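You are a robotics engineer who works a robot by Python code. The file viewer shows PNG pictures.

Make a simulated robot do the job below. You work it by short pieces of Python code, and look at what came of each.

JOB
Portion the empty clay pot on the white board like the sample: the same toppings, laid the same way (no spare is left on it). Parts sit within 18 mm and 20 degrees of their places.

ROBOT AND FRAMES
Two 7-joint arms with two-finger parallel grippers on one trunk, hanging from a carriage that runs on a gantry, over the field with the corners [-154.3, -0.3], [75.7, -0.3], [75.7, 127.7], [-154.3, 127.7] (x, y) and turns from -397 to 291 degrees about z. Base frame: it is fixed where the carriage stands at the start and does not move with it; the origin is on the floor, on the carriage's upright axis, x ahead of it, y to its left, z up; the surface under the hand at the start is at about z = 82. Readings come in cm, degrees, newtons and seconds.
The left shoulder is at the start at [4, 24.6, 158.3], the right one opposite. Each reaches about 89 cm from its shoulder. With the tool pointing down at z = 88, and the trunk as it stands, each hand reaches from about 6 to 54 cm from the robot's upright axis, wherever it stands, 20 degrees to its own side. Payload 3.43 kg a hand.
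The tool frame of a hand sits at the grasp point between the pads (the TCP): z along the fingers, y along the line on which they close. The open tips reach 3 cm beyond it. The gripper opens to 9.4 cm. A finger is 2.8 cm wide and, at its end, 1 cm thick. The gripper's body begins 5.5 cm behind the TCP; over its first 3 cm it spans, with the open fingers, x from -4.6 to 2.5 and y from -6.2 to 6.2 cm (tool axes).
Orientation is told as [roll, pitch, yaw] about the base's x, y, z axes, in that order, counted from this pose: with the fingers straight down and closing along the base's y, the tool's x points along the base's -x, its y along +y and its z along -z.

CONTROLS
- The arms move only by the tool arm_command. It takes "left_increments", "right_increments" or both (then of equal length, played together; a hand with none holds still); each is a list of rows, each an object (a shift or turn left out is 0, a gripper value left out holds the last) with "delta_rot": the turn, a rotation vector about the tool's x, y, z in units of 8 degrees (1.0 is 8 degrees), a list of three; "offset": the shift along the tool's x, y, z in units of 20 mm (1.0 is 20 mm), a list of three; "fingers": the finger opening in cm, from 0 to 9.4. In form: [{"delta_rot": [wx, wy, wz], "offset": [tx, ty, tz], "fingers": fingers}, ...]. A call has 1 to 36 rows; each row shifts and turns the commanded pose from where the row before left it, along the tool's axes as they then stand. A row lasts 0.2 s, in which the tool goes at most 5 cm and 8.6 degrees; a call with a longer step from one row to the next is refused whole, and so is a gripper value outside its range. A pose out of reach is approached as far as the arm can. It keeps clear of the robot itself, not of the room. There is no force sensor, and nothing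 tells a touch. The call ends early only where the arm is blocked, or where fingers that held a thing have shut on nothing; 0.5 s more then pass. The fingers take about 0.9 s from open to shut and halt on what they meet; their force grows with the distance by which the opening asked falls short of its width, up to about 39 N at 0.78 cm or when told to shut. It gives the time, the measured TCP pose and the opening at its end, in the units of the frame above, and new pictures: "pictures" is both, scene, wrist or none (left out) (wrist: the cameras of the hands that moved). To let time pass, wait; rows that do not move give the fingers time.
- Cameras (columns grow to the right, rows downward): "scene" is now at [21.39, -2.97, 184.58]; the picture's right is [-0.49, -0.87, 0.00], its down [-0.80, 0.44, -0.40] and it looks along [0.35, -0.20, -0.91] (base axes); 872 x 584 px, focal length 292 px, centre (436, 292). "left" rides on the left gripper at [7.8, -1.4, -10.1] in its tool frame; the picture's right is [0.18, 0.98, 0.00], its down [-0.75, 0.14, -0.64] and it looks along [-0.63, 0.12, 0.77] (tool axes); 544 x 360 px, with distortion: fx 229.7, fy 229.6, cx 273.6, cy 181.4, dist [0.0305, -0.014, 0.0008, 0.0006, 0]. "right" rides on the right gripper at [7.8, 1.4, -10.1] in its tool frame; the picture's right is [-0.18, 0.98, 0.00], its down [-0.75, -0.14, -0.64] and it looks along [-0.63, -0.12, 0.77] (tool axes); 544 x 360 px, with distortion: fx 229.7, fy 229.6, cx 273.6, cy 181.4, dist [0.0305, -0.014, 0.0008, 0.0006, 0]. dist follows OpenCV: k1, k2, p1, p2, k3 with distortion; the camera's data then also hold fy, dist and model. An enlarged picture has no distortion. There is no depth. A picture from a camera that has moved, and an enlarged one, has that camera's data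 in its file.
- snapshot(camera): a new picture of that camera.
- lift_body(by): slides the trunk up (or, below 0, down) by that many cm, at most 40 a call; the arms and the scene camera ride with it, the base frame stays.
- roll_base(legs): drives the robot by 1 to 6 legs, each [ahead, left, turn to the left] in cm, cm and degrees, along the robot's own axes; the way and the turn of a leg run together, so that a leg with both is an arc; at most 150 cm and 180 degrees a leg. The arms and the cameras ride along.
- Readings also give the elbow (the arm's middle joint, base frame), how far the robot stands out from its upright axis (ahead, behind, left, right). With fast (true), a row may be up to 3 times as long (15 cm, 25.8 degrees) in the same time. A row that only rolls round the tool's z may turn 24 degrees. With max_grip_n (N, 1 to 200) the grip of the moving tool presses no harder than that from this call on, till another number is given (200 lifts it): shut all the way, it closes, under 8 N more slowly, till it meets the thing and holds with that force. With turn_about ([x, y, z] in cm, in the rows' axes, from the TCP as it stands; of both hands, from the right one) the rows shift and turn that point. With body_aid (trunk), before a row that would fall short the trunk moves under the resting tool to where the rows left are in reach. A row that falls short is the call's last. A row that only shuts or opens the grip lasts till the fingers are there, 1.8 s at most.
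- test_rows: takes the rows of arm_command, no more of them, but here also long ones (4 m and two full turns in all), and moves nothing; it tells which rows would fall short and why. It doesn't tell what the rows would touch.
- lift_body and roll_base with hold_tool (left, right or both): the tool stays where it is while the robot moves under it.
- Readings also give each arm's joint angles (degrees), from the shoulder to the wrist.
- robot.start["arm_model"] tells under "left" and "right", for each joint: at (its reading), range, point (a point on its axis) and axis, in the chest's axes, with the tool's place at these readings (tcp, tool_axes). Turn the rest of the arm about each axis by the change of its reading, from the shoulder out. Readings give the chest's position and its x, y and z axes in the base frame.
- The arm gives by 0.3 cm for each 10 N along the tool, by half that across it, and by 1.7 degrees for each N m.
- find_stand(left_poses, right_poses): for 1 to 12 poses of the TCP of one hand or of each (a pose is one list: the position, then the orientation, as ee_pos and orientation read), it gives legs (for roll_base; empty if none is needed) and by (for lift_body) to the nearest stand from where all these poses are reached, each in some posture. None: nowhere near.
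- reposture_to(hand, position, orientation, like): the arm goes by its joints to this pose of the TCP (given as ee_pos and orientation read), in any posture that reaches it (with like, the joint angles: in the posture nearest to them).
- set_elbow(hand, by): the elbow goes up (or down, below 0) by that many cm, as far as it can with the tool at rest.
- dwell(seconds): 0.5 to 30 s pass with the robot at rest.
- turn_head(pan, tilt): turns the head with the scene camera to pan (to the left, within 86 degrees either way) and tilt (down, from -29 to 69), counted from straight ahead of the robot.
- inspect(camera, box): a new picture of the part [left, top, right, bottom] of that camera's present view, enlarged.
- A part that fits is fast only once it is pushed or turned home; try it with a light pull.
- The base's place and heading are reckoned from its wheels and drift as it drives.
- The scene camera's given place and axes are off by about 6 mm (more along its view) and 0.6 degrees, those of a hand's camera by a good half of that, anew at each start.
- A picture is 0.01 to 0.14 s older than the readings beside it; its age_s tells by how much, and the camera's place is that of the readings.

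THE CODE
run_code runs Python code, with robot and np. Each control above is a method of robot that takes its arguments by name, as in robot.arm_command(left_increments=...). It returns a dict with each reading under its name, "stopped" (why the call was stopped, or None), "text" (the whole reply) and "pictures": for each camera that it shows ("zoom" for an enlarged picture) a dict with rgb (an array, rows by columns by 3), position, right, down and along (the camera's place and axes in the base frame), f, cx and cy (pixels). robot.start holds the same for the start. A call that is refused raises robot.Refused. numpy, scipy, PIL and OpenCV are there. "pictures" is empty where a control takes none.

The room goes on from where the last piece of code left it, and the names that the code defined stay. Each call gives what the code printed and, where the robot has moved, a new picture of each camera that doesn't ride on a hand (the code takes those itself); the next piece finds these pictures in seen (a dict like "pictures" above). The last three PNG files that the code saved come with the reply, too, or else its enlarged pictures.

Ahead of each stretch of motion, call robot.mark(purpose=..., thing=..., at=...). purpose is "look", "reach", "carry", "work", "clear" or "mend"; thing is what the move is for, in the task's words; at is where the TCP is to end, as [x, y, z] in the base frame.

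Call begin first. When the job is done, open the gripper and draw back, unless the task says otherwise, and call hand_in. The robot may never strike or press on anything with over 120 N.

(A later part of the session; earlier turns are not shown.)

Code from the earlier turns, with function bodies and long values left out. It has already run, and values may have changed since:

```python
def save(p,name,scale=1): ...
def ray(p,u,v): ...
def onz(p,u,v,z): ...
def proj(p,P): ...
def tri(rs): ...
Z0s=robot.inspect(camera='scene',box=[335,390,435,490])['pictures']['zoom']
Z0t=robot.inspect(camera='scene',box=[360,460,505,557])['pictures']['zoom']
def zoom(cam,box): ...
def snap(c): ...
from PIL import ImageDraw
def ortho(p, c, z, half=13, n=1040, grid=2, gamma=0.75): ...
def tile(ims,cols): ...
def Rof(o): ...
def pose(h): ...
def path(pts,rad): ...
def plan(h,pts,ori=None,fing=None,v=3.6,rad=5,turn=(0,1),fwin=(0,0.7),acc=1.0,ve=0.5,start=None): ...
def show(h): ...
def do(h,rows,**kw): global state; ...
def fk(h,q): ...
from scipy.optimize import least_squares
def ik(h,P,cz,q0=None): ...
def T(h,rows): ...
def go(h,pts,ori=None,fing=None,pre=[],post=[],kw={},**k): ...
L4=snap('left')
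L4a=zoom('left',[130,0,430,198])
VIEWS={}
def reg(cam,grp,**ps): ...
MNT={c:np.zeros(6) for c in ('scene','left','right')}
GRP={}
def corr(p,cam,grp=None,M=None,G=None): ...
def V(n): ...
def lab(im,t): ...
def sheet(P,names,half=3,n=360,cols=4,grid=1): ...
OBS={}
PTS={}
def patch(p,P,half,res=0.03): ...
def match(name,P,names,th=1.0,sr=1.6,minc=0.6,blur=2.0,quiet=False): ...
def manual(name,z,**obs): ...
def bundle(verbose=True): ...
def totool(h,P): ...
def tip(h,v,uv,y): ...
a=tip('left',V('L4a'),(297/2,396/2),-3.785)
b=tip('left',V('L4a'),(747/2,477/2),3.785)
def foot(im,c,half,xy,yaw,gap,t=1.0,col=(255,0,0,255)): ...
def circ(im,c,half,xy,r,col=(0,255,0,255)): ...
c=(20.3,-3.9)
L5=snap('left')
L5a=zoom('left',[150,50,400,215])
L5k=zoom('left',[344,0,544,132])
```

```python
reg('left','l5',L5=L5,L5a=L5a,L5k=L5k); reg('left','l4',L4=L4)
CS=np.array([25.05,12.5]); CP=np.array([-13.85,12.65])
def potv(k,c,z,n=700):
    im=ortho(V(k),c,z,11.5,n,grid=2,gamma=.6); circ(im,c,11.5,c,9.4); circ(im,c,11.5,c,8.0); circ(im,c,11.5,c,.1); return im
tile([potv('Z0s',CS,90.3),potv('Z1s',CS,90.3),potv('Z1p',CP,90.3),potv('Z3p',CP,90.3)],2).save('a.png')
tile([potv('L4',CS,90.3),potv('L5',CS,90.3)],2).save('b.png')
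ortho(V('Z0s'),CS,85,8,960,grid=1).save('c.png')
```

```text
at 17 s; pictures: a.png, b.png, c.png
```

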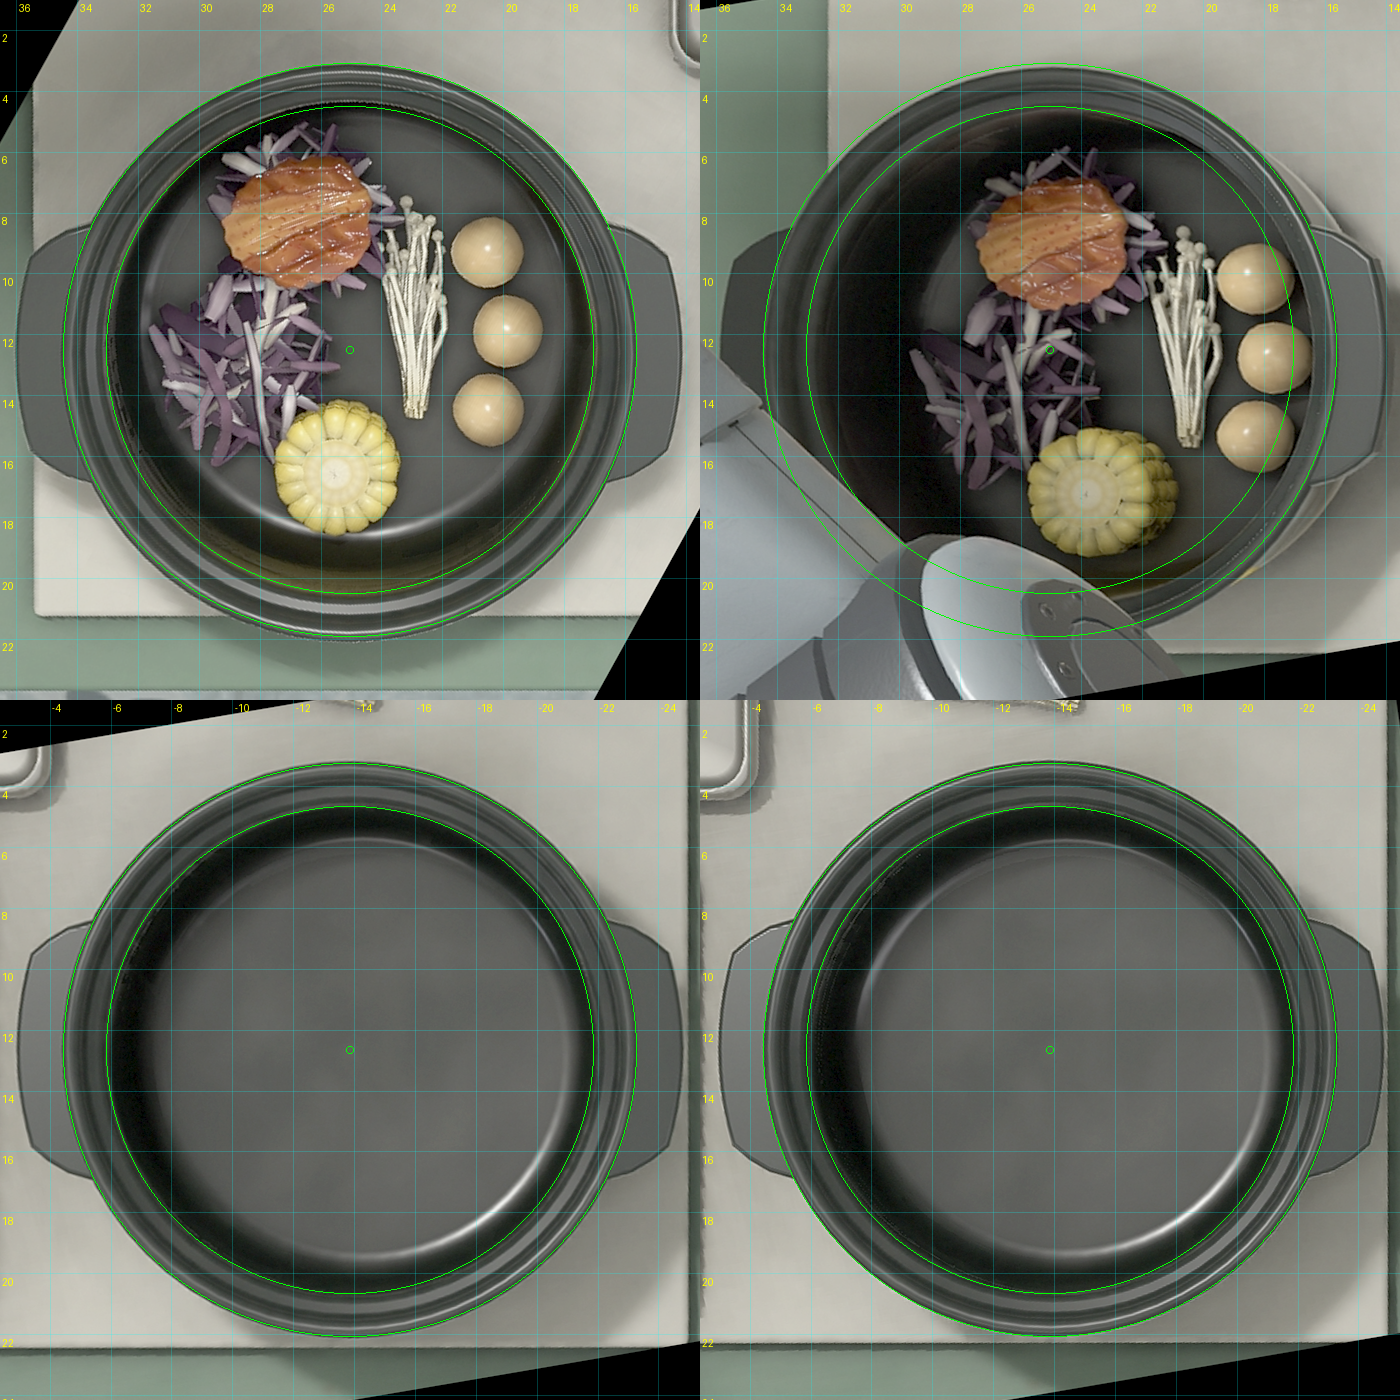

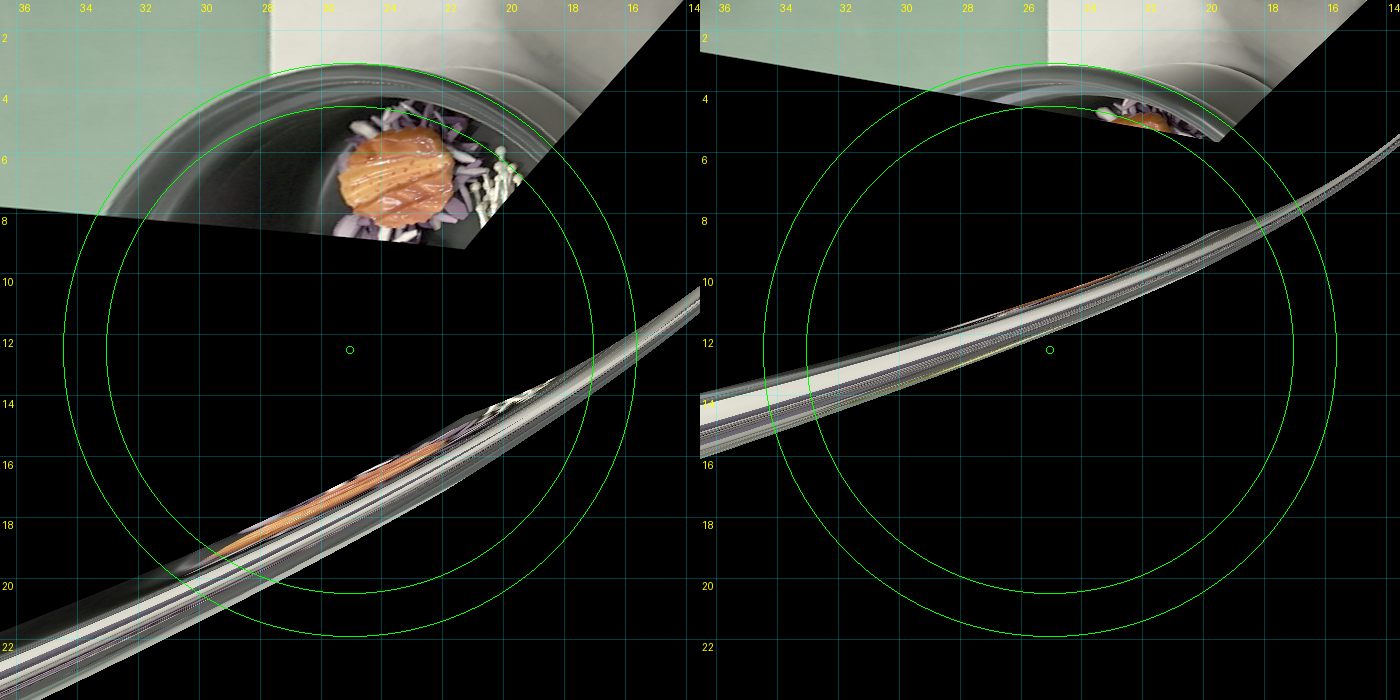

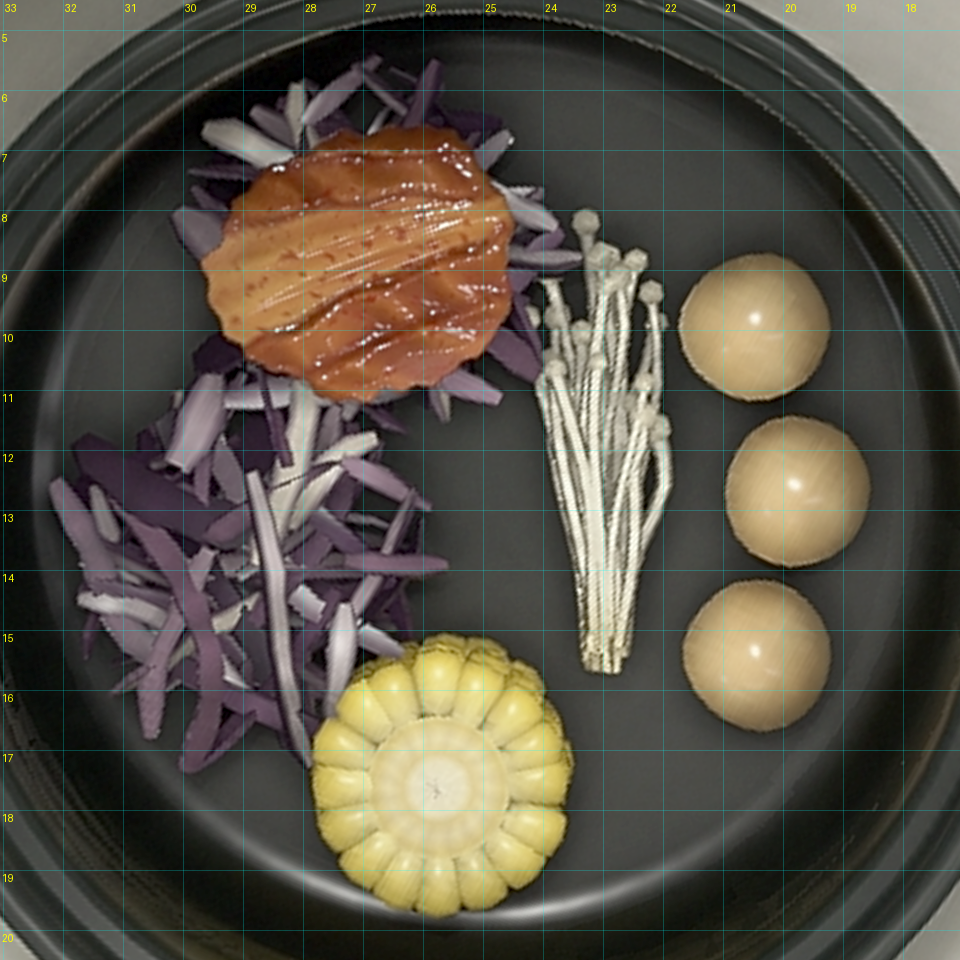

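```python
import itertools,time
from scipy.optimize import minimize
CS=np.array([25.08,12.6]); CP=np.array([-13.85,12.62])
TG=dict(B=(3.87,1.3),A=(1.82,-3.95),corn=(0.63,4.78),en=(-2.03,-0.6),e1=(-4.6,-2.67),e2=(-5.3,0.11),e3=(-4.61,2.85),kim=(1.94,-3.88))
RAD=dict(B=2.6,A=2.6,corn=2.1,e1=1.25,e2=1.25,e3=1.25,en=0.95)
ENC=[(-3.0,.9),(-2.2,1.0),(-1.4,1.0),(-.6,1.0),(.2,1.0),(1.0,.9),(1.8,.75),(2.6,.6),(3.3,.55)]
def discs(n,p): return [(p+[0,y],r) for y,r in ENC] if n=='en' else [(p,RAD[n])]
def cons(order,pos,ang,off,op=.3):
    out=[];lbl=[]
    for i,n in enumerate(order):
        p=pos[n];u=np.array([np.cos(ang[n]),np.sin(ang[n])]);w=np.array([-u[1],u[0]]);r=RAD[n];g=p+w*off[n]
        for s in (-1,1):
            for b in (-1.45,1.45):
                out.append(7.6-np.linalg.norm(g+s*u*(r+op+1.0)+b*w));lbl.append((n,'wall lo'))
                out.append(8.0-np.linalg.norm(g+s*u*(r+op+1.55)+b*w));lbl.append((n,'wall hi'))
            c=g+s*u*(r+(op+1)/2)
            for m in order[:i]:
                for q,rr in discs(m,pos[m]):
                    d=np.abs([(q-c)@u,(q-c)@w])-[(op+1)/2,1.45]
                    out.append(np.linalg.norm(np.maximum(d,0))+min(d.max(),0)-rr);lbl.append((n,'finger',m))
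        for m in order[:i]:
            for q,rr in discs(m,pos[m]):
                for q2,r2 in discs(n,p): out.append(np.linalg.norm(q-q2)-rr-r2);lbl.append((n,m))
        if n!='en': out.append(7.15-np.linalg.norm(p)-r);lbl.append((n,'flat'))
    return np.array(out),lbl
def solve(order,a0,margin=.25,fixed={}):
    N=len(order)
    def un(x): return {n:(np.array(fixed[n]) if n in fixed else np.array(TG[n])+x[4*i:4*i+2]) for i,n in enumerate(order)},{n:(0 if n=='en' else x[4*i+2]) for i,n in enumerate(order)},{n:x[4*i+3] for i,n in enumerate(order)}
    x0=np.zeros(4*N);bd=[]
    for i,n in enumerate(order):
        x0[4*i+2]=np.radians(a0[n]);bd+=[(-2,2),(-2,2),(x0[4*i+2]-.8,x0[4*i+2]+.8),(-.01,.01) if n in('A','B') else (-.3,.3)]
    _,lbl=cons(order,*un(x0));keep=np.array([l[0] not in fixed for l in lbl])
    s=minimize(lambda x:sum((lambda d:d*d+.15*d)(x[4*i]**2+x[4*i+1]**2)+.1*x[4*i+3]**2 for i in range(N)),x0,bounds=bd,constraints=dict(type='ineq',fun=lambda x:cons(order,*un(x))[0][keep]-margin),method='SLSQP',options=dict(maxiter=40))
    pos,ang,off=un(s.x);print(order,'cost %.2f'%s.fun,'min %.2f'%cons(order,pos,ang,off)[0][keep].min())
    print('   '+' | '.join('%s %s d%.2f a%.0f o%.1f'%(n,pos[n],np.linalg.norm(pos[n]-TG[n]),np.degrees(ang[n]),off[n]) for n in order))
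    return pos,ang,off
base=dict(B=105,A=20,corn=5,en=0,e1=120,e3=60)
t0=time.time()
solve(['B','A','corn','en','e1','e3','e2'],dict(base,e2=0))
solve(['B','A','corn','e1','e3','e2','en'],dict(base,e2=0))
solve(['B','A','corn','en','e2','e1','e3'],dict(base,e2=90))
solve(['B','A','corn','e2','e1','e3','en'],dict(base,e2=90))
solve(['B','A','corn','e2','e1','e3','en'],dict(base,e2=90,e1=10,e3=170))
print(time.time()-t0)
```

```text
['B', 'A', 'corn', 'en', 'e1', 'e3', 'e2'] cost 0.12 min -0.30
   B [3.92 1.3 ] d0.05 a105 o-0.0 | A [ 2.08 -3.84] d0.28 a19 o0.0 | corn [0.41 4.79] d0.22 a15 o-0.3 | en [-1.62 -0.53] d0.42 a0 o0.3 | e1 [-4.6  -2.67] d0.00 a120 o0.0 | e3 [-4.61  2.85] d0.01 a59 o0.0 | e2 [-5.05  0.14] d0.25 a-2 o0.1
['B', 'A', 'corn', 'e1', 'e3', 'e2', 'en'] cost 0.11 min -0.50
   B [3.93 1.21] d0.11 a105 o-0.0 | A [ 1.95 -3.87] d0.15 a17 o0.0 | corn [0.31 4.81] d0.32 a13 o-0.3 | e1 [-4.74 -2.98] d0.34 a122 o-0.2 | e3 [-4.61  2.85] d0.00 a59 o-0.0 | e2 [-5.27  0.  ] d0.11 a4 o-0.3 | en [-1.78 -0.51] d0.27 a0 o0.3
['B', 'A', 'corn', 'en', 'e2', 'e1', 'e3'] cost 0.18 min -0.63
   B [3.98 1.13] d0.20 a105 o0.0 | A [ 1.88 -3.9 ] d0.07 a16 o0.0 | corn [0.47 4.79] d0.16 a11 o-0.3 | en [-1.82 -0.28] d0.38 a0 o0.1 | e2 [-5.65 -0.07] d0.39 a91 o-0.2 | e1 [-4.4  -2.98] d0.37 a112 o-0.3 | e3 [-4.46  3.09] d0.29 a56 o0.0
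['B', 'A', 'corn', 'e2', 'e1', 'e3', 'en'] cost 1.61 min -0.71
   B [3.99 1.06] d0.27 a105 o-0.0 | A [ 1.79 -3.93] d0.04 a14 o0.0 | corn [0.28 4.72] d0.35 a14 o-0.3 | e2 [-5.65 -0.09] d0.41 a91 o-0.2 | e1 [-4.32 -3.7 ] d1.07 a128 o-0.3 | e3 [-4.58  2.85] d0.03 a61 o-0.0 | en [-1.93 -0.45] d0.18 a0 o0.3
['B', 'A', 'corn', 'e2', 'e1', 'e3', 'en'] cost 0.58 min -0.32
   B [3.99 1.03] d0.30 a105 o-0.0 | A [ 1.77 -3.95] d0.05 a14 o0.0 | corn [0.52 4.79] d0.11 a10 o-0.3 | e2 [-5.41  0.39] d0.31 a86 o0.0 | e1 [-4.39 -2.36] d0.38 a14 o0.3 | e3 [-3.93  3.12] d0.73 a156 o0.3 | en [-1.89 -0.13] d0.49 a0 o0.3
5.217067241668701
at 17 s; pictures: none, as the robot has not moved
```

```python
def solve(order,a0,margin=.2,fixed={},W=5,op=.25):
    N=len(order)
    def un(x): return {n:(np.array(fixed[n]) if n in fixed else np.array(TG[n])+x[4*i:4*i+2]) for i,n in enumerate(order)},{n:(0 if n=='en' else x[4*i+2]) for i,n in enumerate(order)},{n:x[4*i+3] for i,n in enumerate(order)}
    x0=np.zeros(4*N);bd=[]
    for i,n in enumerate(order):
        x0[4*i+2]=np.radians(a0[n]);bd+=[(-2,2),(-2,2),(x0[4*i+2]-.8,x0[4*i+2]+.8),(-.01,.01) if n in('B',) else (-.5,.5)]
    bd=np.array(bd);_,lbl=cons(order,*un(x0));keep=np.array([l[0] not in fixed for l in lbl])
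    mg=np.array([0 if l[1]=='flat' else margin for l in lbl])
    def f(x):
        X=x.reshape(-1,4);d=np.linalg.norm(X[:,:2],axis=1)
        return np.r_[d*d,.3*X[:,:2].ravel(),.3*X[:,3],W*np.minimum(cons(order,*un(x),op=op)[0]-mg,0)[keep]]
    s=least_squares(f,x0,bounds=(bd[:,0],bd[:,1]),max_nfev=60)
    pos,ang,off=un(s.x);c=cons(order,pos,ang,off,op=op)[0];print(order,'cost %.2f'%s.cost)
    print('   '+' | '.join('%s %s d%.2f a%.0f o%.1f'%(n,pos[n],np.linalg.norm(pos[n]-TG[n]),np.degrees(ang[n]),off[n]) for n in order))
    print('   ',[(lbl[i],round(float(c[i]),2)) for i in np.argsort(c) if keep[i]][:12])
    return pos,ang,off
solve(['B','A','corn','en','e1','e3','e2'],dict(base,e2=0))
solve(['B','A','corn','e1','e3','e2','en'],dict(base,e2=0))
solve(['B','A','corn','en','e2','e1','e3'],dict(base,e2=90))
solve(['B','A','corn','e2','e1','e3','en'],dict(base,e2=90))
solve(['B','A','en','corn','e2','e1','e3'],dict(base,e2=90))
```

```text
['B', 'A', 'corn', 'en', 'e1', 'e3', 'e2'] cost 1.87
   B [3.78 1.22] d0.11 a120 o-0.0 | A [ 2.41 -4.  ] d0.59 a20 o0.3 | corn [0.01 5.08] d0.69 a14 o-0.5 | en [-1.21 -0.72] d0.83 a0 o0.5 | e1 [-4.6  -2.67] d0.00 a117 o0.0 | e3 [-4.49  2.78] d0.14 a58 o0.2 | e2 [-4.76  0.1 ] d0.54 a-7 o0.4
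    [(('A', 'flat'), -0.12), (('corn', 'flat'), -0.03), (('e2', 'wall hi'), 0.07), (('e2', 'wall hi'), 0.08), (('e2', 'finger', 'en'), 0.1), (('e2', 'finger', 'en'), 0.11), (('en', 'finger', 'A'), 0.12), (('A', 'finger', 'B'), 0.12), (('corn', 'wall lo'), 0.13), (('en', 'A'), 0.13), (('corn', 'finger', 'B'), 0.13), (('A', 'wall lo'), 0.13)]
['B', 'A', 'corn', 'e1', 'e3', 'e2', 'en'] cost 1.50
   B [3.78 1.19] d0.14 a90 o-0.0 | A [ 2.33 -4.  ] d0.52 a19 o0.3 | corn [0.03 5.08] d0.67 a13 o-0.5 | e1 [-4.43 -2.77] d0.20 a113 o-0.0 | e3 [-4.62  2.84] d0.01 a61 o0.0 | e2 [-4.77  0.06] d0.54 a9 o-0.5 | en [-1.28 -0.69] d0.75 a0 o0.5
    [(('A', 'flat'), -0.08), (('corn', 'flat'), -0.03), (('en', 'finger', 'e2'), 0.03), (('e2', 'wall hi'), 0.05), (('corn', 'wall lo'), 0.13), (('en', 'A'), 0.13), (('corn', 'finger', 'B'), 0.13), (('en', 'corn'), 0.14), (('A', 'finger', 'B'), 0.14), (('A', 'wall lo'), 0.14), (('en', 'finger', 'A'), 0.16), (('e2', 'wall hi'), 0.17)]
['B', 'A', 'corn', 'en', 'e2', 'e1', 'e3'] cost 1.55
   B [3.93 0.72] d0.58 a121 o0.0 | A [ 1.76 -4.22] d0.27 a10 o0.3 | corn [0.62 5.01] d0.23 a7 o-0.5 | en [-1.68  0.05] d0.74 a0 o-0.0 | e2 [-5.94 -0.08] d0.67 a91 o-0.4 | e1 [-4.16 -3.55] d0.98 a112 o-0.5 | e3 [-4.22  3.42] d0.69 a56 o-0.0
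    [(('e2', 'flat'), -0.04), (('A', 'flat'), -0.02), (('corn', 'flat'), -0.0), (('e3', 'finger', 'e2'), 0.12), (('e3', 'wall lo'), 0.12), (('e1', 'finger', 'e2'), 0.13), (('corn', 'wall lo'), 0.14), (('e1', 'wall lo'), 0.15), (('e1', 'finger', 'en'), 0.15), (('corn', 'finger', 'B'), 0.15), (('e3', 'finger', 'en'), 0.15), (('en', 'A'), 0.16)]
['B', 'A', 'corn', 'e2', 'e1', 'e3', 'en'] cost 0.95
   B [4.13 0.77] d0.59 a105 o-0.0 | A [ 1.69 -4.15] d0.24 a9 o0.2 | corn [0.71 4.27] d0.51 a17 o-0.1 | e2 [-5.93  0.03] d0.63 a90 o-0.4 | e1 [-4.26 -3.48] d0.88 a116 o-0.4 | e3 [-4.22  3.53] d0.78 a65 o-0.5 | en [-1.92 -0.38] d0.24 a0 o0.1
    [(('e2', 'flat'), -0.03), (('A', 'flat'), 0.07), (('e3', 'finger', 'e2'), 0.14), (('e1', 'finger', 'e2'), 0.14), (('e3', 'wall lo'), 0.16), (('e3', 'finger', 'corn'), 0.17), (('corn', 'finger', 'B'), 0.18), (('corn', 'wall hi'), 0.18), (('corn', 'wall lo'), 0.19), (('A', 'wall lo'), 0.19), (('A', 'finger', 'B'), 0.19), (('en', 'e1'), 0.19)]
['B', 'A', 'en', 'corn', 'e2', 'e1', 'e3'] cost 1.87
   B [3.92 0.59] d0.72 a77 o0.0 | A [ 1.62 -4.28] d0.39 a8 o0.3 | en [-1.79  0.03] d0.67 a0 o0.0 | corn [0.71 5.  ] d0.24 a-7 o0.2 | e2 [-5.92 -0.06] d0.64 a91 o-0.4 | e1 [-4.2  -3.56] d0.97 a113 o-0.5 | e3 [-4.18  3.46] d0.74 a71 o-0.5
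    [(('A', 'flat'), -0.03), (('e2', 'flat'), -0.02), (('corn', 'flat'), -0.0), (('corn', 'wall lo'), 0.1), (('e1', 'finger', 'en'), 0.11), (('e1', 'wall lo'), 0.11), (('e3', 'wall lo'), 0.12), (('corn', 'finger', 'B'), 0.12), (('e3', 'finger', 'e2'), 0.14), (('e1', 'finger', 'e2'), 0.14), (('corn', 'finger', 'en'), 0.15), (('en', 'A'), 0.15)]
at 17 s; pictures: none, as the robot has not moved
```

```python
PB=CP+[3.95,1.0]
robot.mark(purpose='carry',thing='first red cabbage heap into the clay pot',at=[*PB.tolist(),87.3])
go('left',[[20.3,-3.85,96.5],[*PB,96.5],[*PB,92.5]],-181,turn=(.1,.9),rad=5)
print(plan.trace[:,[0,1,2,5]])
L6=snap('left'); L6a=zoom('left',[130,20,430,218]); reg('left','l6',L6=L6,L6a=L6a)
save(L6,'a.png',2); save(L6a,'b.png',2); potv('L6',CP,90.3,900).save('c.png')
```

```text
Traceback (most recent call last):
  File "code23", line 4, in <module>
    go('left',[[20.3,-3.85,96.5],[*PB,96.5],[*PB,92.5]],-181,turn=(.1,.9),rad=5)
    ~~^^^^^^^^^^^^^^^^^^^^^^^^^^^^^^^^^^^^^^^^^^^^^^^^^^^^^^^^^^^^^^^^^^^^^^^^^^
  File "code14", line 5, in go
    if 'every row is in reach' not in t: raise RuntimeError(t)
                                         ^^^^^^^^^^^^^^^^^^^^^
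RuntimeError: left hand would fall short: row 8, 9, 10, 11, 12, 13, 14, 15, 16, 17, 18 (row 8: joint 2, 7 at its end (1 is at the shoulder); short by 1.8 cm and 8.0 degrees; another posture of the arm reaches the last pose; with body_aid the robot looks for a place from which the rows are in reach)
at 17 s; pictures: scene
```

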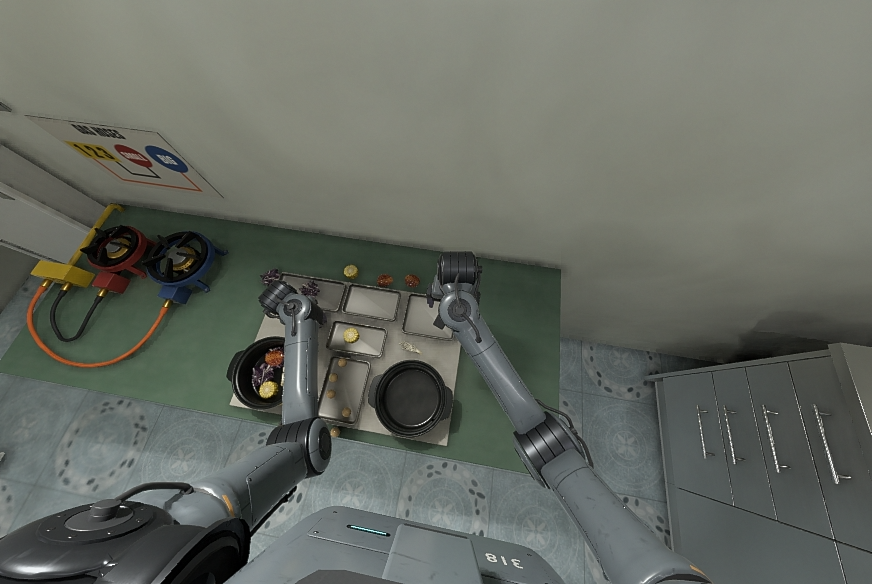

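```python
def TT(h,*a,**k):
    rows=plan(h,*a,**k); t=robot.test_rows(**{h+'_increments':rows})['text']; return len(rows),t[:150]
for zc in (95,96.5):
  for yaw in (-181,-172,-1):
    for turn in ((.1,.9),(.3,.95),(.5,1),(0,.6)):
        print(zc,yaw,turn,TT('left',[[20.3,-3.85,zc],[*PB,zc],[*PB,92.5]],yaw,turn=turn))
for turn in ((.1,.9),(.3,.95),(.5,1),(0,.6)):
    print('low',turn,TT('left',[[20.3,-3.85,90.5],[2,2,95],[*PB,95],[*PB,92.5]],-181,turn=turn))
```

```text
95 -181 (0.1, 0.9) (22, 'every row is in reach')
95 -181 (0.3, 0.95) (23, 'every row is in reach')
95 -181 (0.5, 1) (24, 'every row is in reach')
95 -181 (0, 0.6) (24, 'every row is in reach')
95 -172 (0.1, 0.9) (21, 'every row is in reach')
95 -172 (0.3, 0.95) (22, 'every row is in reach')
95 -172 (0.5, 1) (23, 'every row is in reach')
95 -172 (0, 0.6) (23, 'every row is in reach')
95 -1 (0.1, 0.9) (16, 'every row is in reach')
95 -1 (0.3, 0.95) (16, 'every row is in reach')
95 -1 (0.5, 1) (17, 'every row is in reach')
95 -1 (0, 0.6) (17, 'every row is in reach')
96.5 -181 (0.1, 0.9) (22, 'left hand would fall short: row 8, 9, 10, 11, 12, 13, 14, 15, 16, 17, 18 (row 8: joint 2, 7 at its end (1 is at the shoulder); short by 1.8 cm and 8.0')
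96.5 -181 (0.3, 0.95) (24, 'every row is in reach')
96.5 -181 (0.5, 1) (25, 'every row is in reach')
96.5 -181 (0, 0.6) (24, 'every row is in reach')
96.5 -172 (0.1, 0.9) (21, 'every row is in reach')
96.5 -172 (0.3, 0.95) (23, 'every row is in reach')
96.5 -172 (0.5, 1) (24, 'every row is in reach')
96.5 -172 (0, 0.6) (23, 'every row is in reach')
96.5 -1 (0.1, 0.9) (17, 'every row is in reach')
96.5 -1 (0.3, 0.95) (17, 'every row is in reach')
96.5 -1 (0.5, 1) (18, 'every row is in reach')
96.5 -1 (0, 0.6) (17, 'every row is in reach')
low (0.1, 0.9) (22, 'every row is in reach')
low (0.3, 0.95) (23, 'every row is in reach')
low (0.5, 1) (24, 'every row is in reach')
low (0, 0.6) (23, 'every row is in reach')
at 17 s; pictures: scene
```

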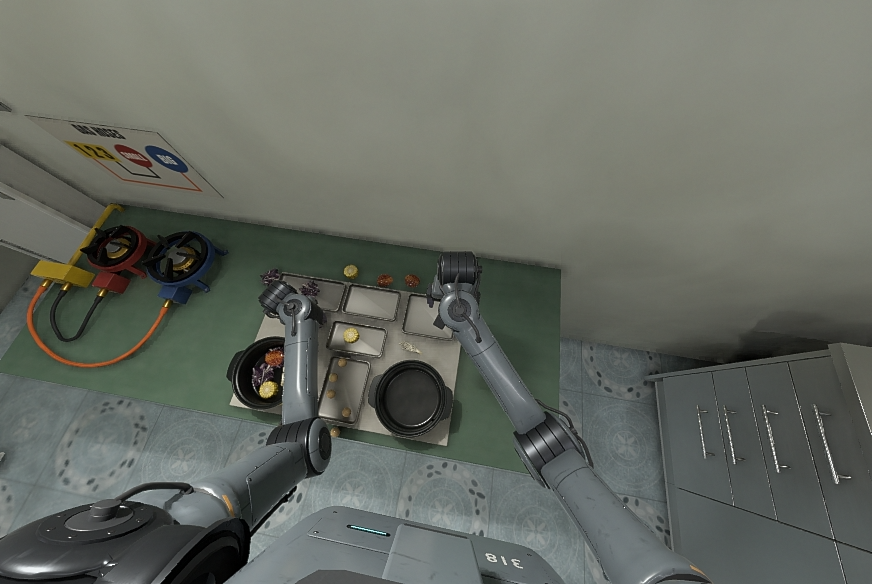

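```python
go('left',[[20.3,-3.85,93.5],[2,5,95.2],[*PB,95.2],[*PB,92.5]],-181,turn=(.15,.93),rad=5)
L6=snap('left'); L6a=zoom('left',[130,20,430,218]); reg('left','l6',L6=L6,L6a=L6a)
save(L6,'a.png',2); save(L6a,'b.png',2); potv('L6',CP,90.3,900).save('c.png')
```

```text
t 22.3 left [-9.81, 13.47, 92.35] [0.1, -0.2, 179.2] gap 5.04 J [-24.7, 19.0, -35.0, 122.1, 14.1, -91.0, -65.2] elbow [11.62, 42.58, 113.59] chest [-22.13, 35.39, 144.42] stopped None
at 22 s; pictures: scene, a.png, b.png, c.png
```

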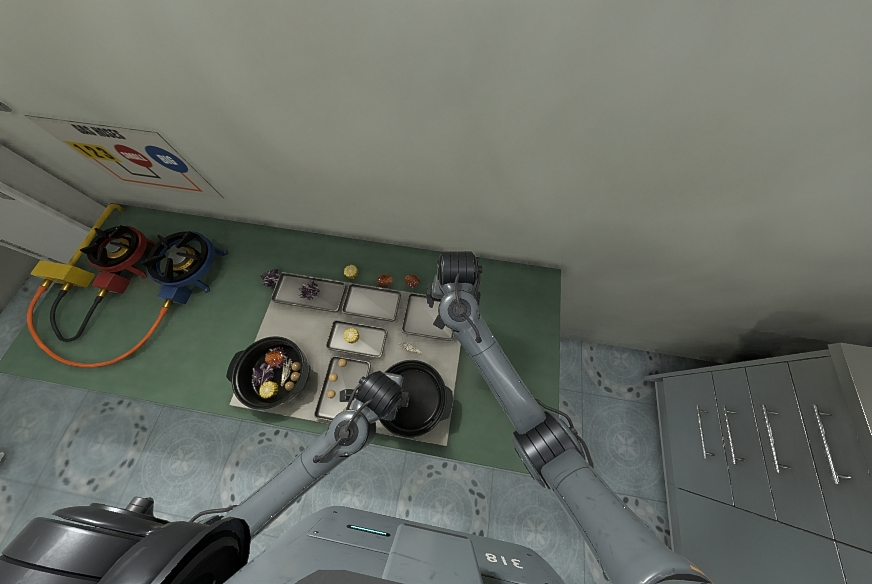

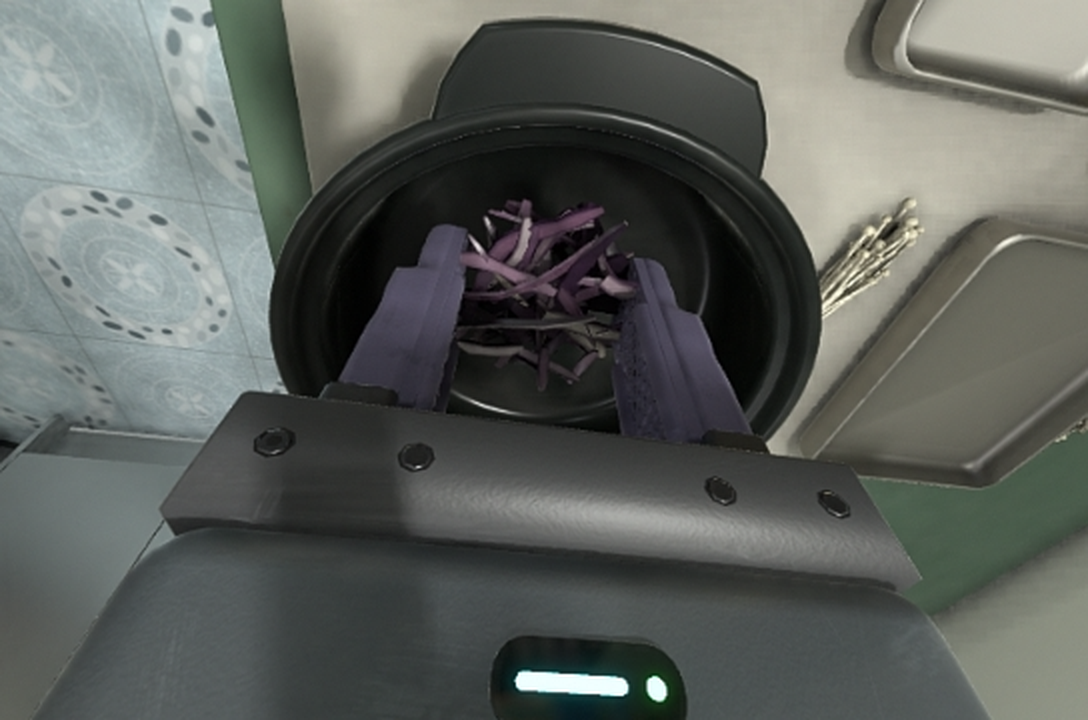

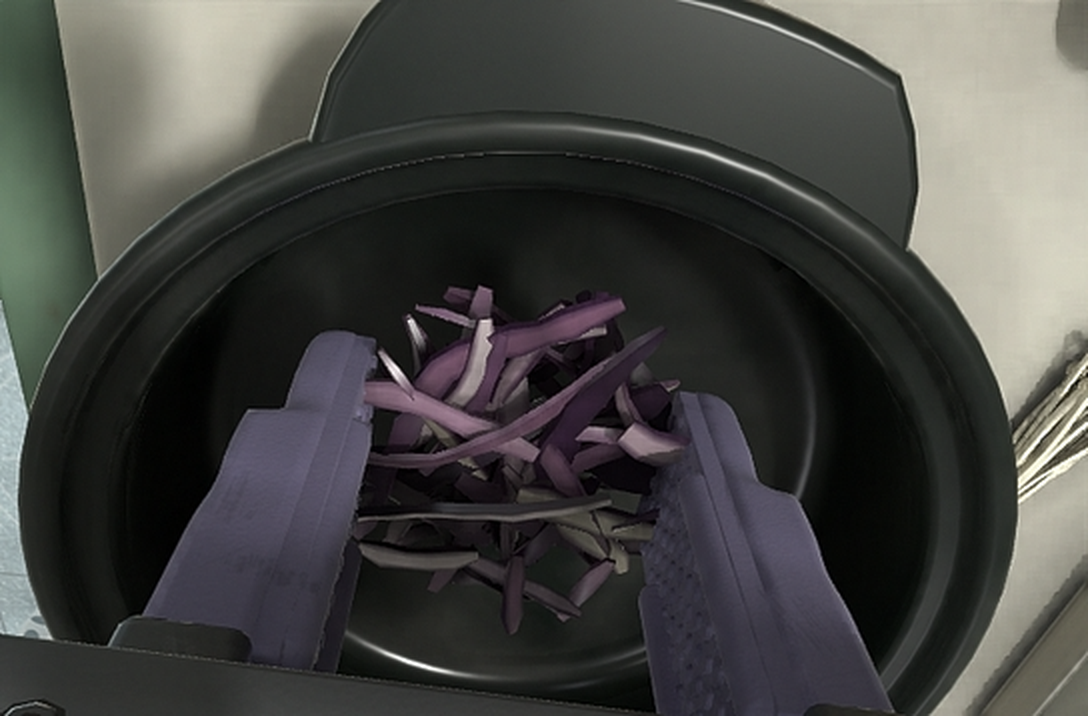

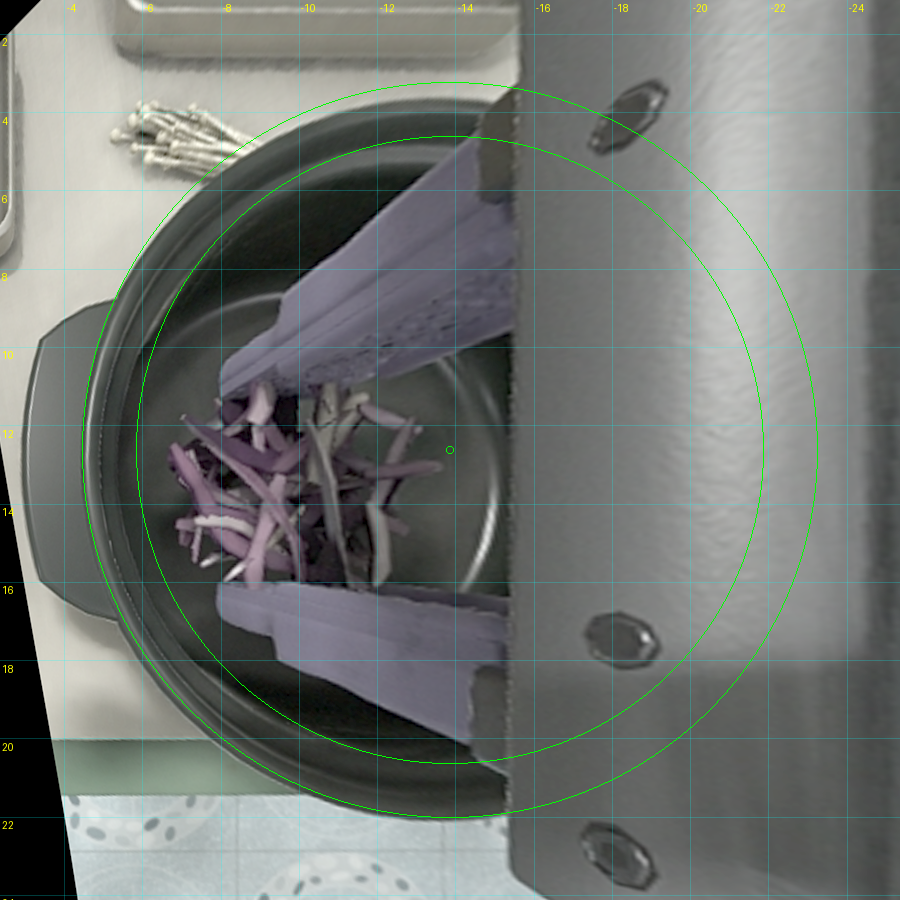

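```python
L6e=zoom('left',[380,70,500,149]); reg('left','l6',L6e=L6e)
Z4s=zoom('scene',[215,330,335,410]); reg('scene','s3',Z4s=Z4s)
OBS['ph']['L6']=np.array([757,82])/2
manual('ph',90.3,Z3p=(-3.47,9.45)); manual('ph2',90.3,Z3p=(-3.47,15.78),Z1p=(-3.4,15.8)); OBS['ph2']['L6']=np.array([482,24])/2
OBS['corn2']['L5']=np.array([144,477])/2
TOOL=dict(left=dict(v='L6',pose=pose('left'),screws=np.array([(274,441),(416,456),(720,490),(834,503)])/2))
def tooluv(h,vname,ps):
    p=dict(VIEWS[vname][2]);R=Rof(ps[1]);p.update(position=R.T@(p['position']-ps[0]),right=R.T@p['right'],down=R.T@p['down'],along=R.T@p['along']);return p
LT=tooluv('left','L6',pose('left')); print({k:LT[k] for k in ('position','right','down','along')})
R3=snap('right'); reg('right','r2',R3=R3); RT=tooluv('right','R3',pose('right')); print({k:RT[k] for k in ('position','right','down','along')})
Lg=zoom('left',[110,90,450,315]); Rg=zoom('right',[95,90,435,315])
save(Lg,'a.png',2.5); save(Rg,'b.png',2.5)
sheet((-8.5,-1.3,83.6),['Z0t','Z1e','Z3','L6e'],half=2,cols=4).save('c.png')
```

```text
{'position': array([ 7.72, -1.51, -9.96]), 'right': array([0.18, 0.98, 0.  ]), 'down': array([-0.75,  0.14, -0.64]), 'along': array([-0.63,  0.12,  0.77])}
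{'position': array([  7.81,   1.57, -10.1 ]), 'right': array([-0.18,  0.98,  0.  ]), 'down': array([-0.75, -0.14, -0.64]), 'along': array([-0.63, -0.12,  0.77])}
at 22 s; pictures: a.png, b.png, c.png
```

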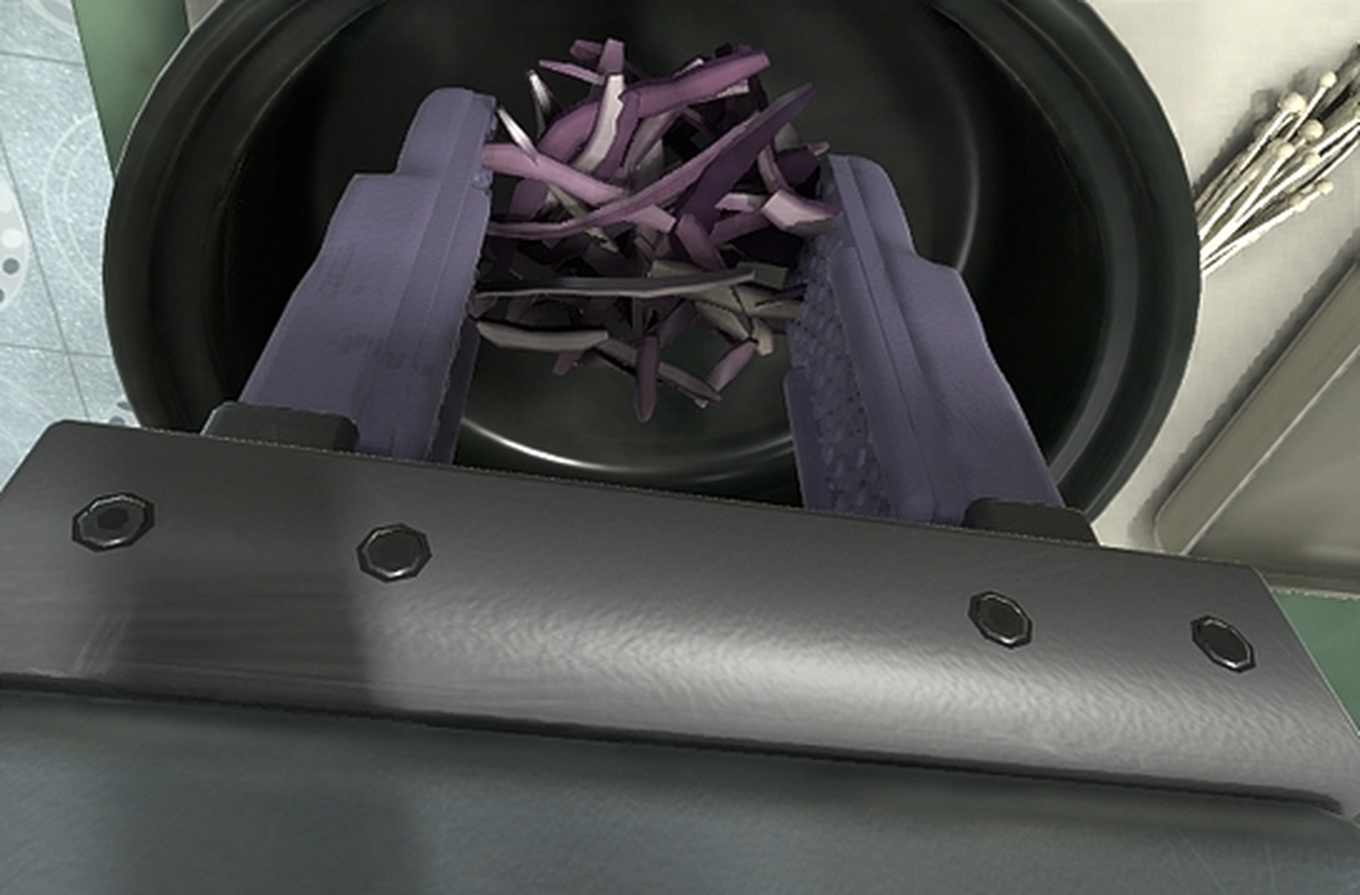

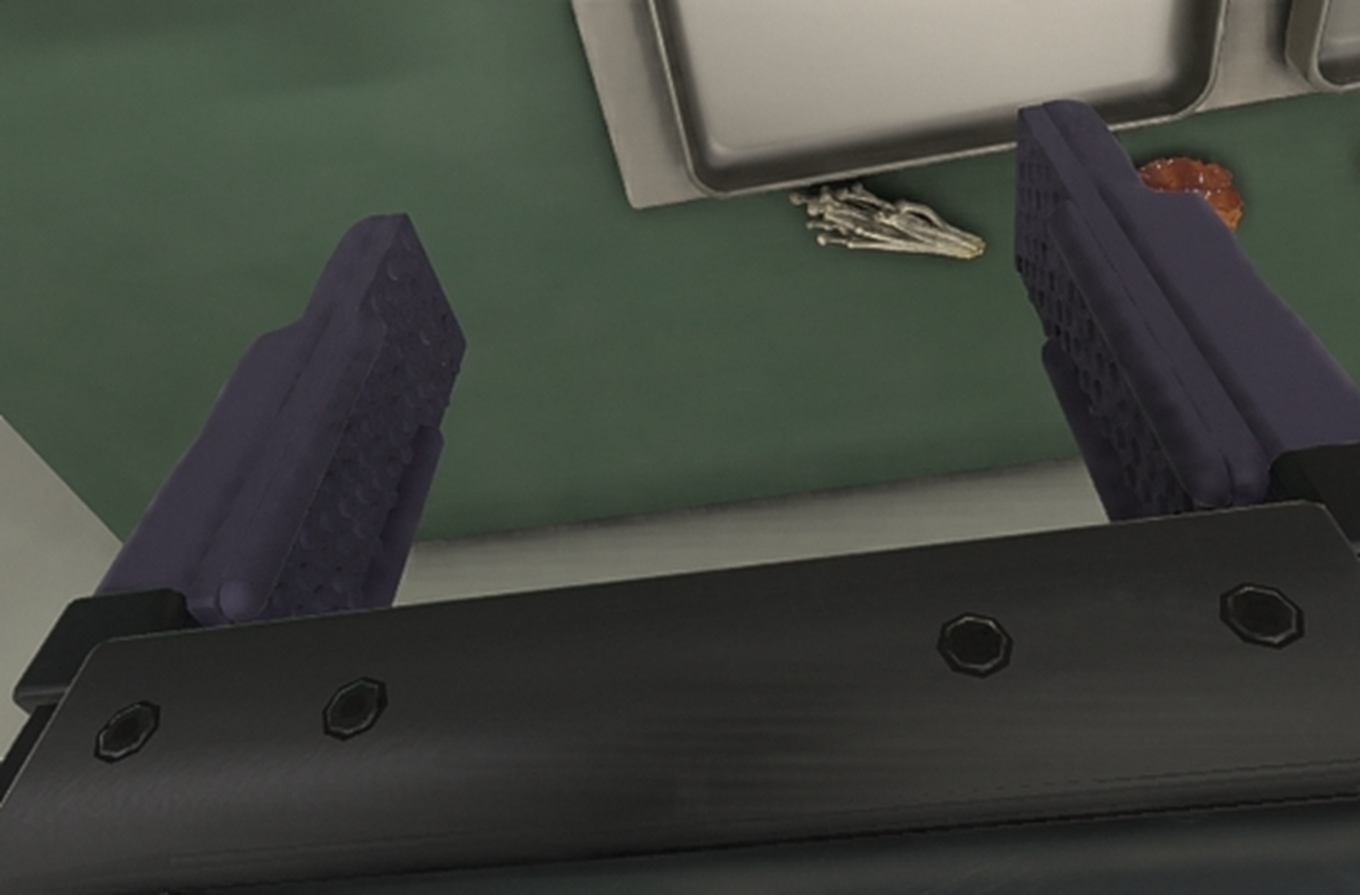

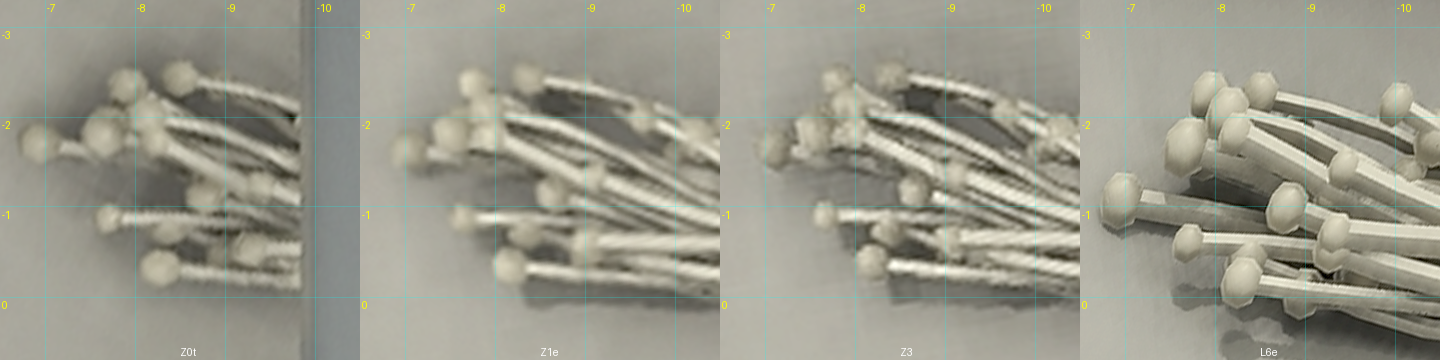

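```python
manual('enc1',83.6,Z0t=(-6.93,-1.72),Z1e=(-7.05,-1.62),Z3=(-7.12,-1.65),L6e=(-6.94,-1.1))
manual('enc2',83.6,Z0t=(-8.28,-0.33),Z1e=(-8.17,-0.35),Z3=(-8.18,-0.4),L6e=(-8.28,-0.17))
manual('enc3',83.6,Z0t=(-8.5,-2.45),Z1e=(-8.37,-2.43),Z3=(-8.4,-2.47),L6e=(-8.52,-2.28))
def toolcam(p,s):
    q=dict(p);q.update(position=np.array([7.78,s*1.44,-10.1]),right=np.array([-s*0.1843,0.9828,0]),down=np.array([-0.7526,-s*0.1408,-0.6434]),along=np.array([-0.6323,-s*0.1189,0.7656]));return q
TC=dict(Lg=('left',toolcam(Lg,-1)),Rg=('right',toolcam(Rg,1)),L4a=('left',toolcam(L4a,-1)))
EX0=np.array([2.55,4.2,2.25,-6.1,1.4,3.0,0.03]);EXS=np.array([.1,1,1,1,.1,.08,.05]);EX=EX0.copy()
def toolres(M,e):
    xs,y1,y2,zs,xt,zt,dl=e;r=[(e-EX0)/EXS]
    S=[(xs,-y1,zs),(xs,-y2,zs),(xs,y2,zs),(xs,y1,zs)]
    ob=[('Lg',P,np.array(uv)/2.5) for P,uv in zip(S,[(112,521),(394,552),(1000,619),(1223,644)])]+[('Rg',P,np.array(uv)/2.5) for P,uv in zip(S,[(127,731),(354,708),(975,644),(1262,615)])]
    ob+=[('Rg',(xt,-4.705-dl,zt),np.array([407,213])/2.5),('Rg',(xt,4.705+dl,zt),np.array([1018,108])/2.5),('Rg',(-xt,-4.705-dl,zt),np.array([466,343])/2.5),('Rg',(-xt,4.705+dl,zt),np.array([1015,262])/2.5),
         ('L4a',(xt,3.785+dl,zt),np.array([747,476])/2),('L4a',(-xt,3.785+dl,zt),np.array([698,597])/2),('L4a',(xt,-3.785-dl,zt),np.array([298,395])/2)]
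    for k,P,uv in ob:
        c,p=TC[k];p=corr(p,c,None,M,{'x':None});P=np.array(P);z=(P-p['position'])@p['along'];r.append((proj(p,P)-uv)*z/p['f']/0.04)
    return np.concatenate(r)
def bundle(verbose=True):
    global EX
    names=[n for n in OBS if len(OBS[n])>=2]; cams=list(MNT); grps=sorted({VIEWS[k][1] for n in names for k in OBS[n]})
    used=sorted({k for n in names for k in OBS[n]})
    sm=dict(scene=[.5,.5,.8,.5,.5,.5],left=[.3,.3,.45,.3,.3,.3],right=[.3,.3,.45,.3,.3,.3])
    sg=lambda g:[.6,.6,.08,.07,.07,.6] if g=='s0' else [.08,.08,.08,.08,.08,.1]
    x0=np.concatenate([MNT[c] for c in cams]+[GRP.get(g,np.zeros(6)) for g in grps]+[PTS[n] for n in names]+[EX])
    def un(x):
        M={c:x[6*i:6*i+6] for i,c in enumerate(cams)};o=18;G={g:x[o+6*i:o+6*i+6] for i,g in enumerate(grps)};o+=6*len(grps)
        return M,G,{n:x[o+3*i:o+3*i+3] for i,n in enumerate(names)}
    def f(x):
        M,G,P=un(x);vs={k:corr(VIEWS[k][2],VIEWS[k][0],VIEWS[k][1],M,G) for k in used}
        r=[M[c]/sm[c] for c in cams]+[G[g]/sg(g) for g in grps]+[toolres(M,x[-7:])]
        for n in names:
            for k,uv in OBS[n].items():
                p=vs[k];z=(P[n]-p['position'])@p['along'];e=(proj(p,P[n])-uv)*z/p['f']/0.05
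                r.append(e/(1+(e@e)/6)**.25)
        return np.concatenate(r)
    s=least_squares(f,x0,max_nfev=15);M,G,P=un(s.x);MNT.update(M);GRP.update(G);PTS.update(P);EX=s.x[-7:]
    sd=un(np.sqrt(np.diag(np.linalg.inv(s.jac.T@s.jac))))
    print('rms',np.sqrt(np.mean(s.fun**2)),'tool',EX,np.abs(toolres(M,EX)).max())
    for c in cams: print(c,M[c],sd[0][c])
    for n in names:
        if verbose is True or (verbose and n in verbose): print(n,P[n],sd[2][n],np.round(max(tri([ray(V(k),*uv) for k,uv in OBS[n].items()])[1]),2))
bundle()
tile([potv('L6',CP,90.1),potv('Z3p',CP,90.1)],2).save('a.png')
tile([potv('Z0s',CS,90.1),potv('Z4s',CS,90.1)],2).save('b.png')
```

```text
rms 0.5253371806072904 tool [ 2.46  3.95  2.16 -6.45  1.37  3.01  0.1 ] 1.4770149943469537
scene [-0.5  -0.07 -0.56  0.16 -0.15 -0.1 ] [0.27 0.26 0.21 0.16 0.16 0.13]
left [ 0.04  0.29 -0.08 -0.13  0.2   0.22] [0.03 0.07 0.11 0.15 0.12 0.1 ]
right [-0.01 -0.27  0.05  0.04 -0.04 -0.14] [0.04 0.07 0.11 0.18 0.13 0.12]
corn2 [ 13.85 -22.25  84.44] [0.07 0.12 0.17] 0.04
corn1 [ 7.47 -1.34 85.75] [0.06 0.07 0.19] 0.02
corn1e [ 7.52 -2.78 85.89] [0.05 0.07 0.16] 0.05
skim [27.06  8.79 86.52] [0.08 0.07 0.17] 0.01
k1 [  2.44 -21.41  82.48] [0.07 0.11 0.17] 0.09
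k2 [ -6.48 -22.74  82.46] [0.07 0.12 0.18] 0.05
cab1_0 [19.77 -6.3  84.88] [0.06 0.08 0.16] 0.11
cab1_1 [22.57 -3.2  84.83] [0.06 0.07 0.16] 0.03
cab1_2 [21.5  -1.69 84.46] [0.06 0.07 0.16] 0.05
cab1_3 [20.41 -4.43 84.83] [0.06 0.07 0.16] 0.06
cab1_4 [18.85 -3.61 84.61] [0.06 0.07 0.17] 0.02
cab1_5 [21.97 -5.74 84.7 ] [0.06 0.08 0.17] 0.05
cab2_0 [ 26.2  -14.52  85.19] [0.07 0.1  0.18] 0.03
cab2_1 [ 23.75 -12.41  85.16] [0.06 0.09 0.17] 0.04
trc1 [14.12 -8.76 85.18] [0.07 0.09 0.19] 0.02
trc2 [12.71 -4.91 84.98] [0.06 0.07 0.16] 0.1
trc3 [11.25 -8.7  85.31] [0.07 0.09 0.19] 0.04
trc5 [ -7.52 -17.61  85.07] [0.07 0.11 0.18] 0.33
bcorner [ 36.52 -18.53  83.15] [0.1  0.12 0.21] 0.03
cap [23.36  8.39 84.5 ] [0.07 0.07 0.18] 0.02
scorn [25.78 17.48 86.78] [0.09 0.08 0.22] 0.03
se1 [20.55 10.03 85.29] [0.07 0.07 0.22] 0.0
se2 [19.85 12.81 85.25] [0.07 0.07 0.22] 0.02
se3 [20.53 15.54 85.18] [0.07 0.07 0.22] 0.01
sh1 [14.68 16.01 89.88] [0.07 0.07 0.21] 0.04
sh2 [14.56  9.57 90.06] [0.07 0.07 0.21] 0.04
ph [-3.22  9.52 89.84] [0.06 0.07 0.18] 0.07
e1 [ 7.94  6.8  84.54] [0.06 0.07 0.21] 0.01
e2 [ 9.37 11.22 84.61] [0.06 0.07 0.22] 0.01
ph2 [-3.25 15.93 89.94] [0.07 0.07 0.28] 0.03
enc1 [-6.95 -1.59 83.37] [0.06 0.08 0.17] 0.03
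enc2 [-8.13 -0.22 83.92] [0.07 0.08 0.17] 0.02
enc3 [-8.35 -2.31 83.93] [0.07 0.09 0.17] 0.03
at 22 s; pictures: a.png, b.png
```

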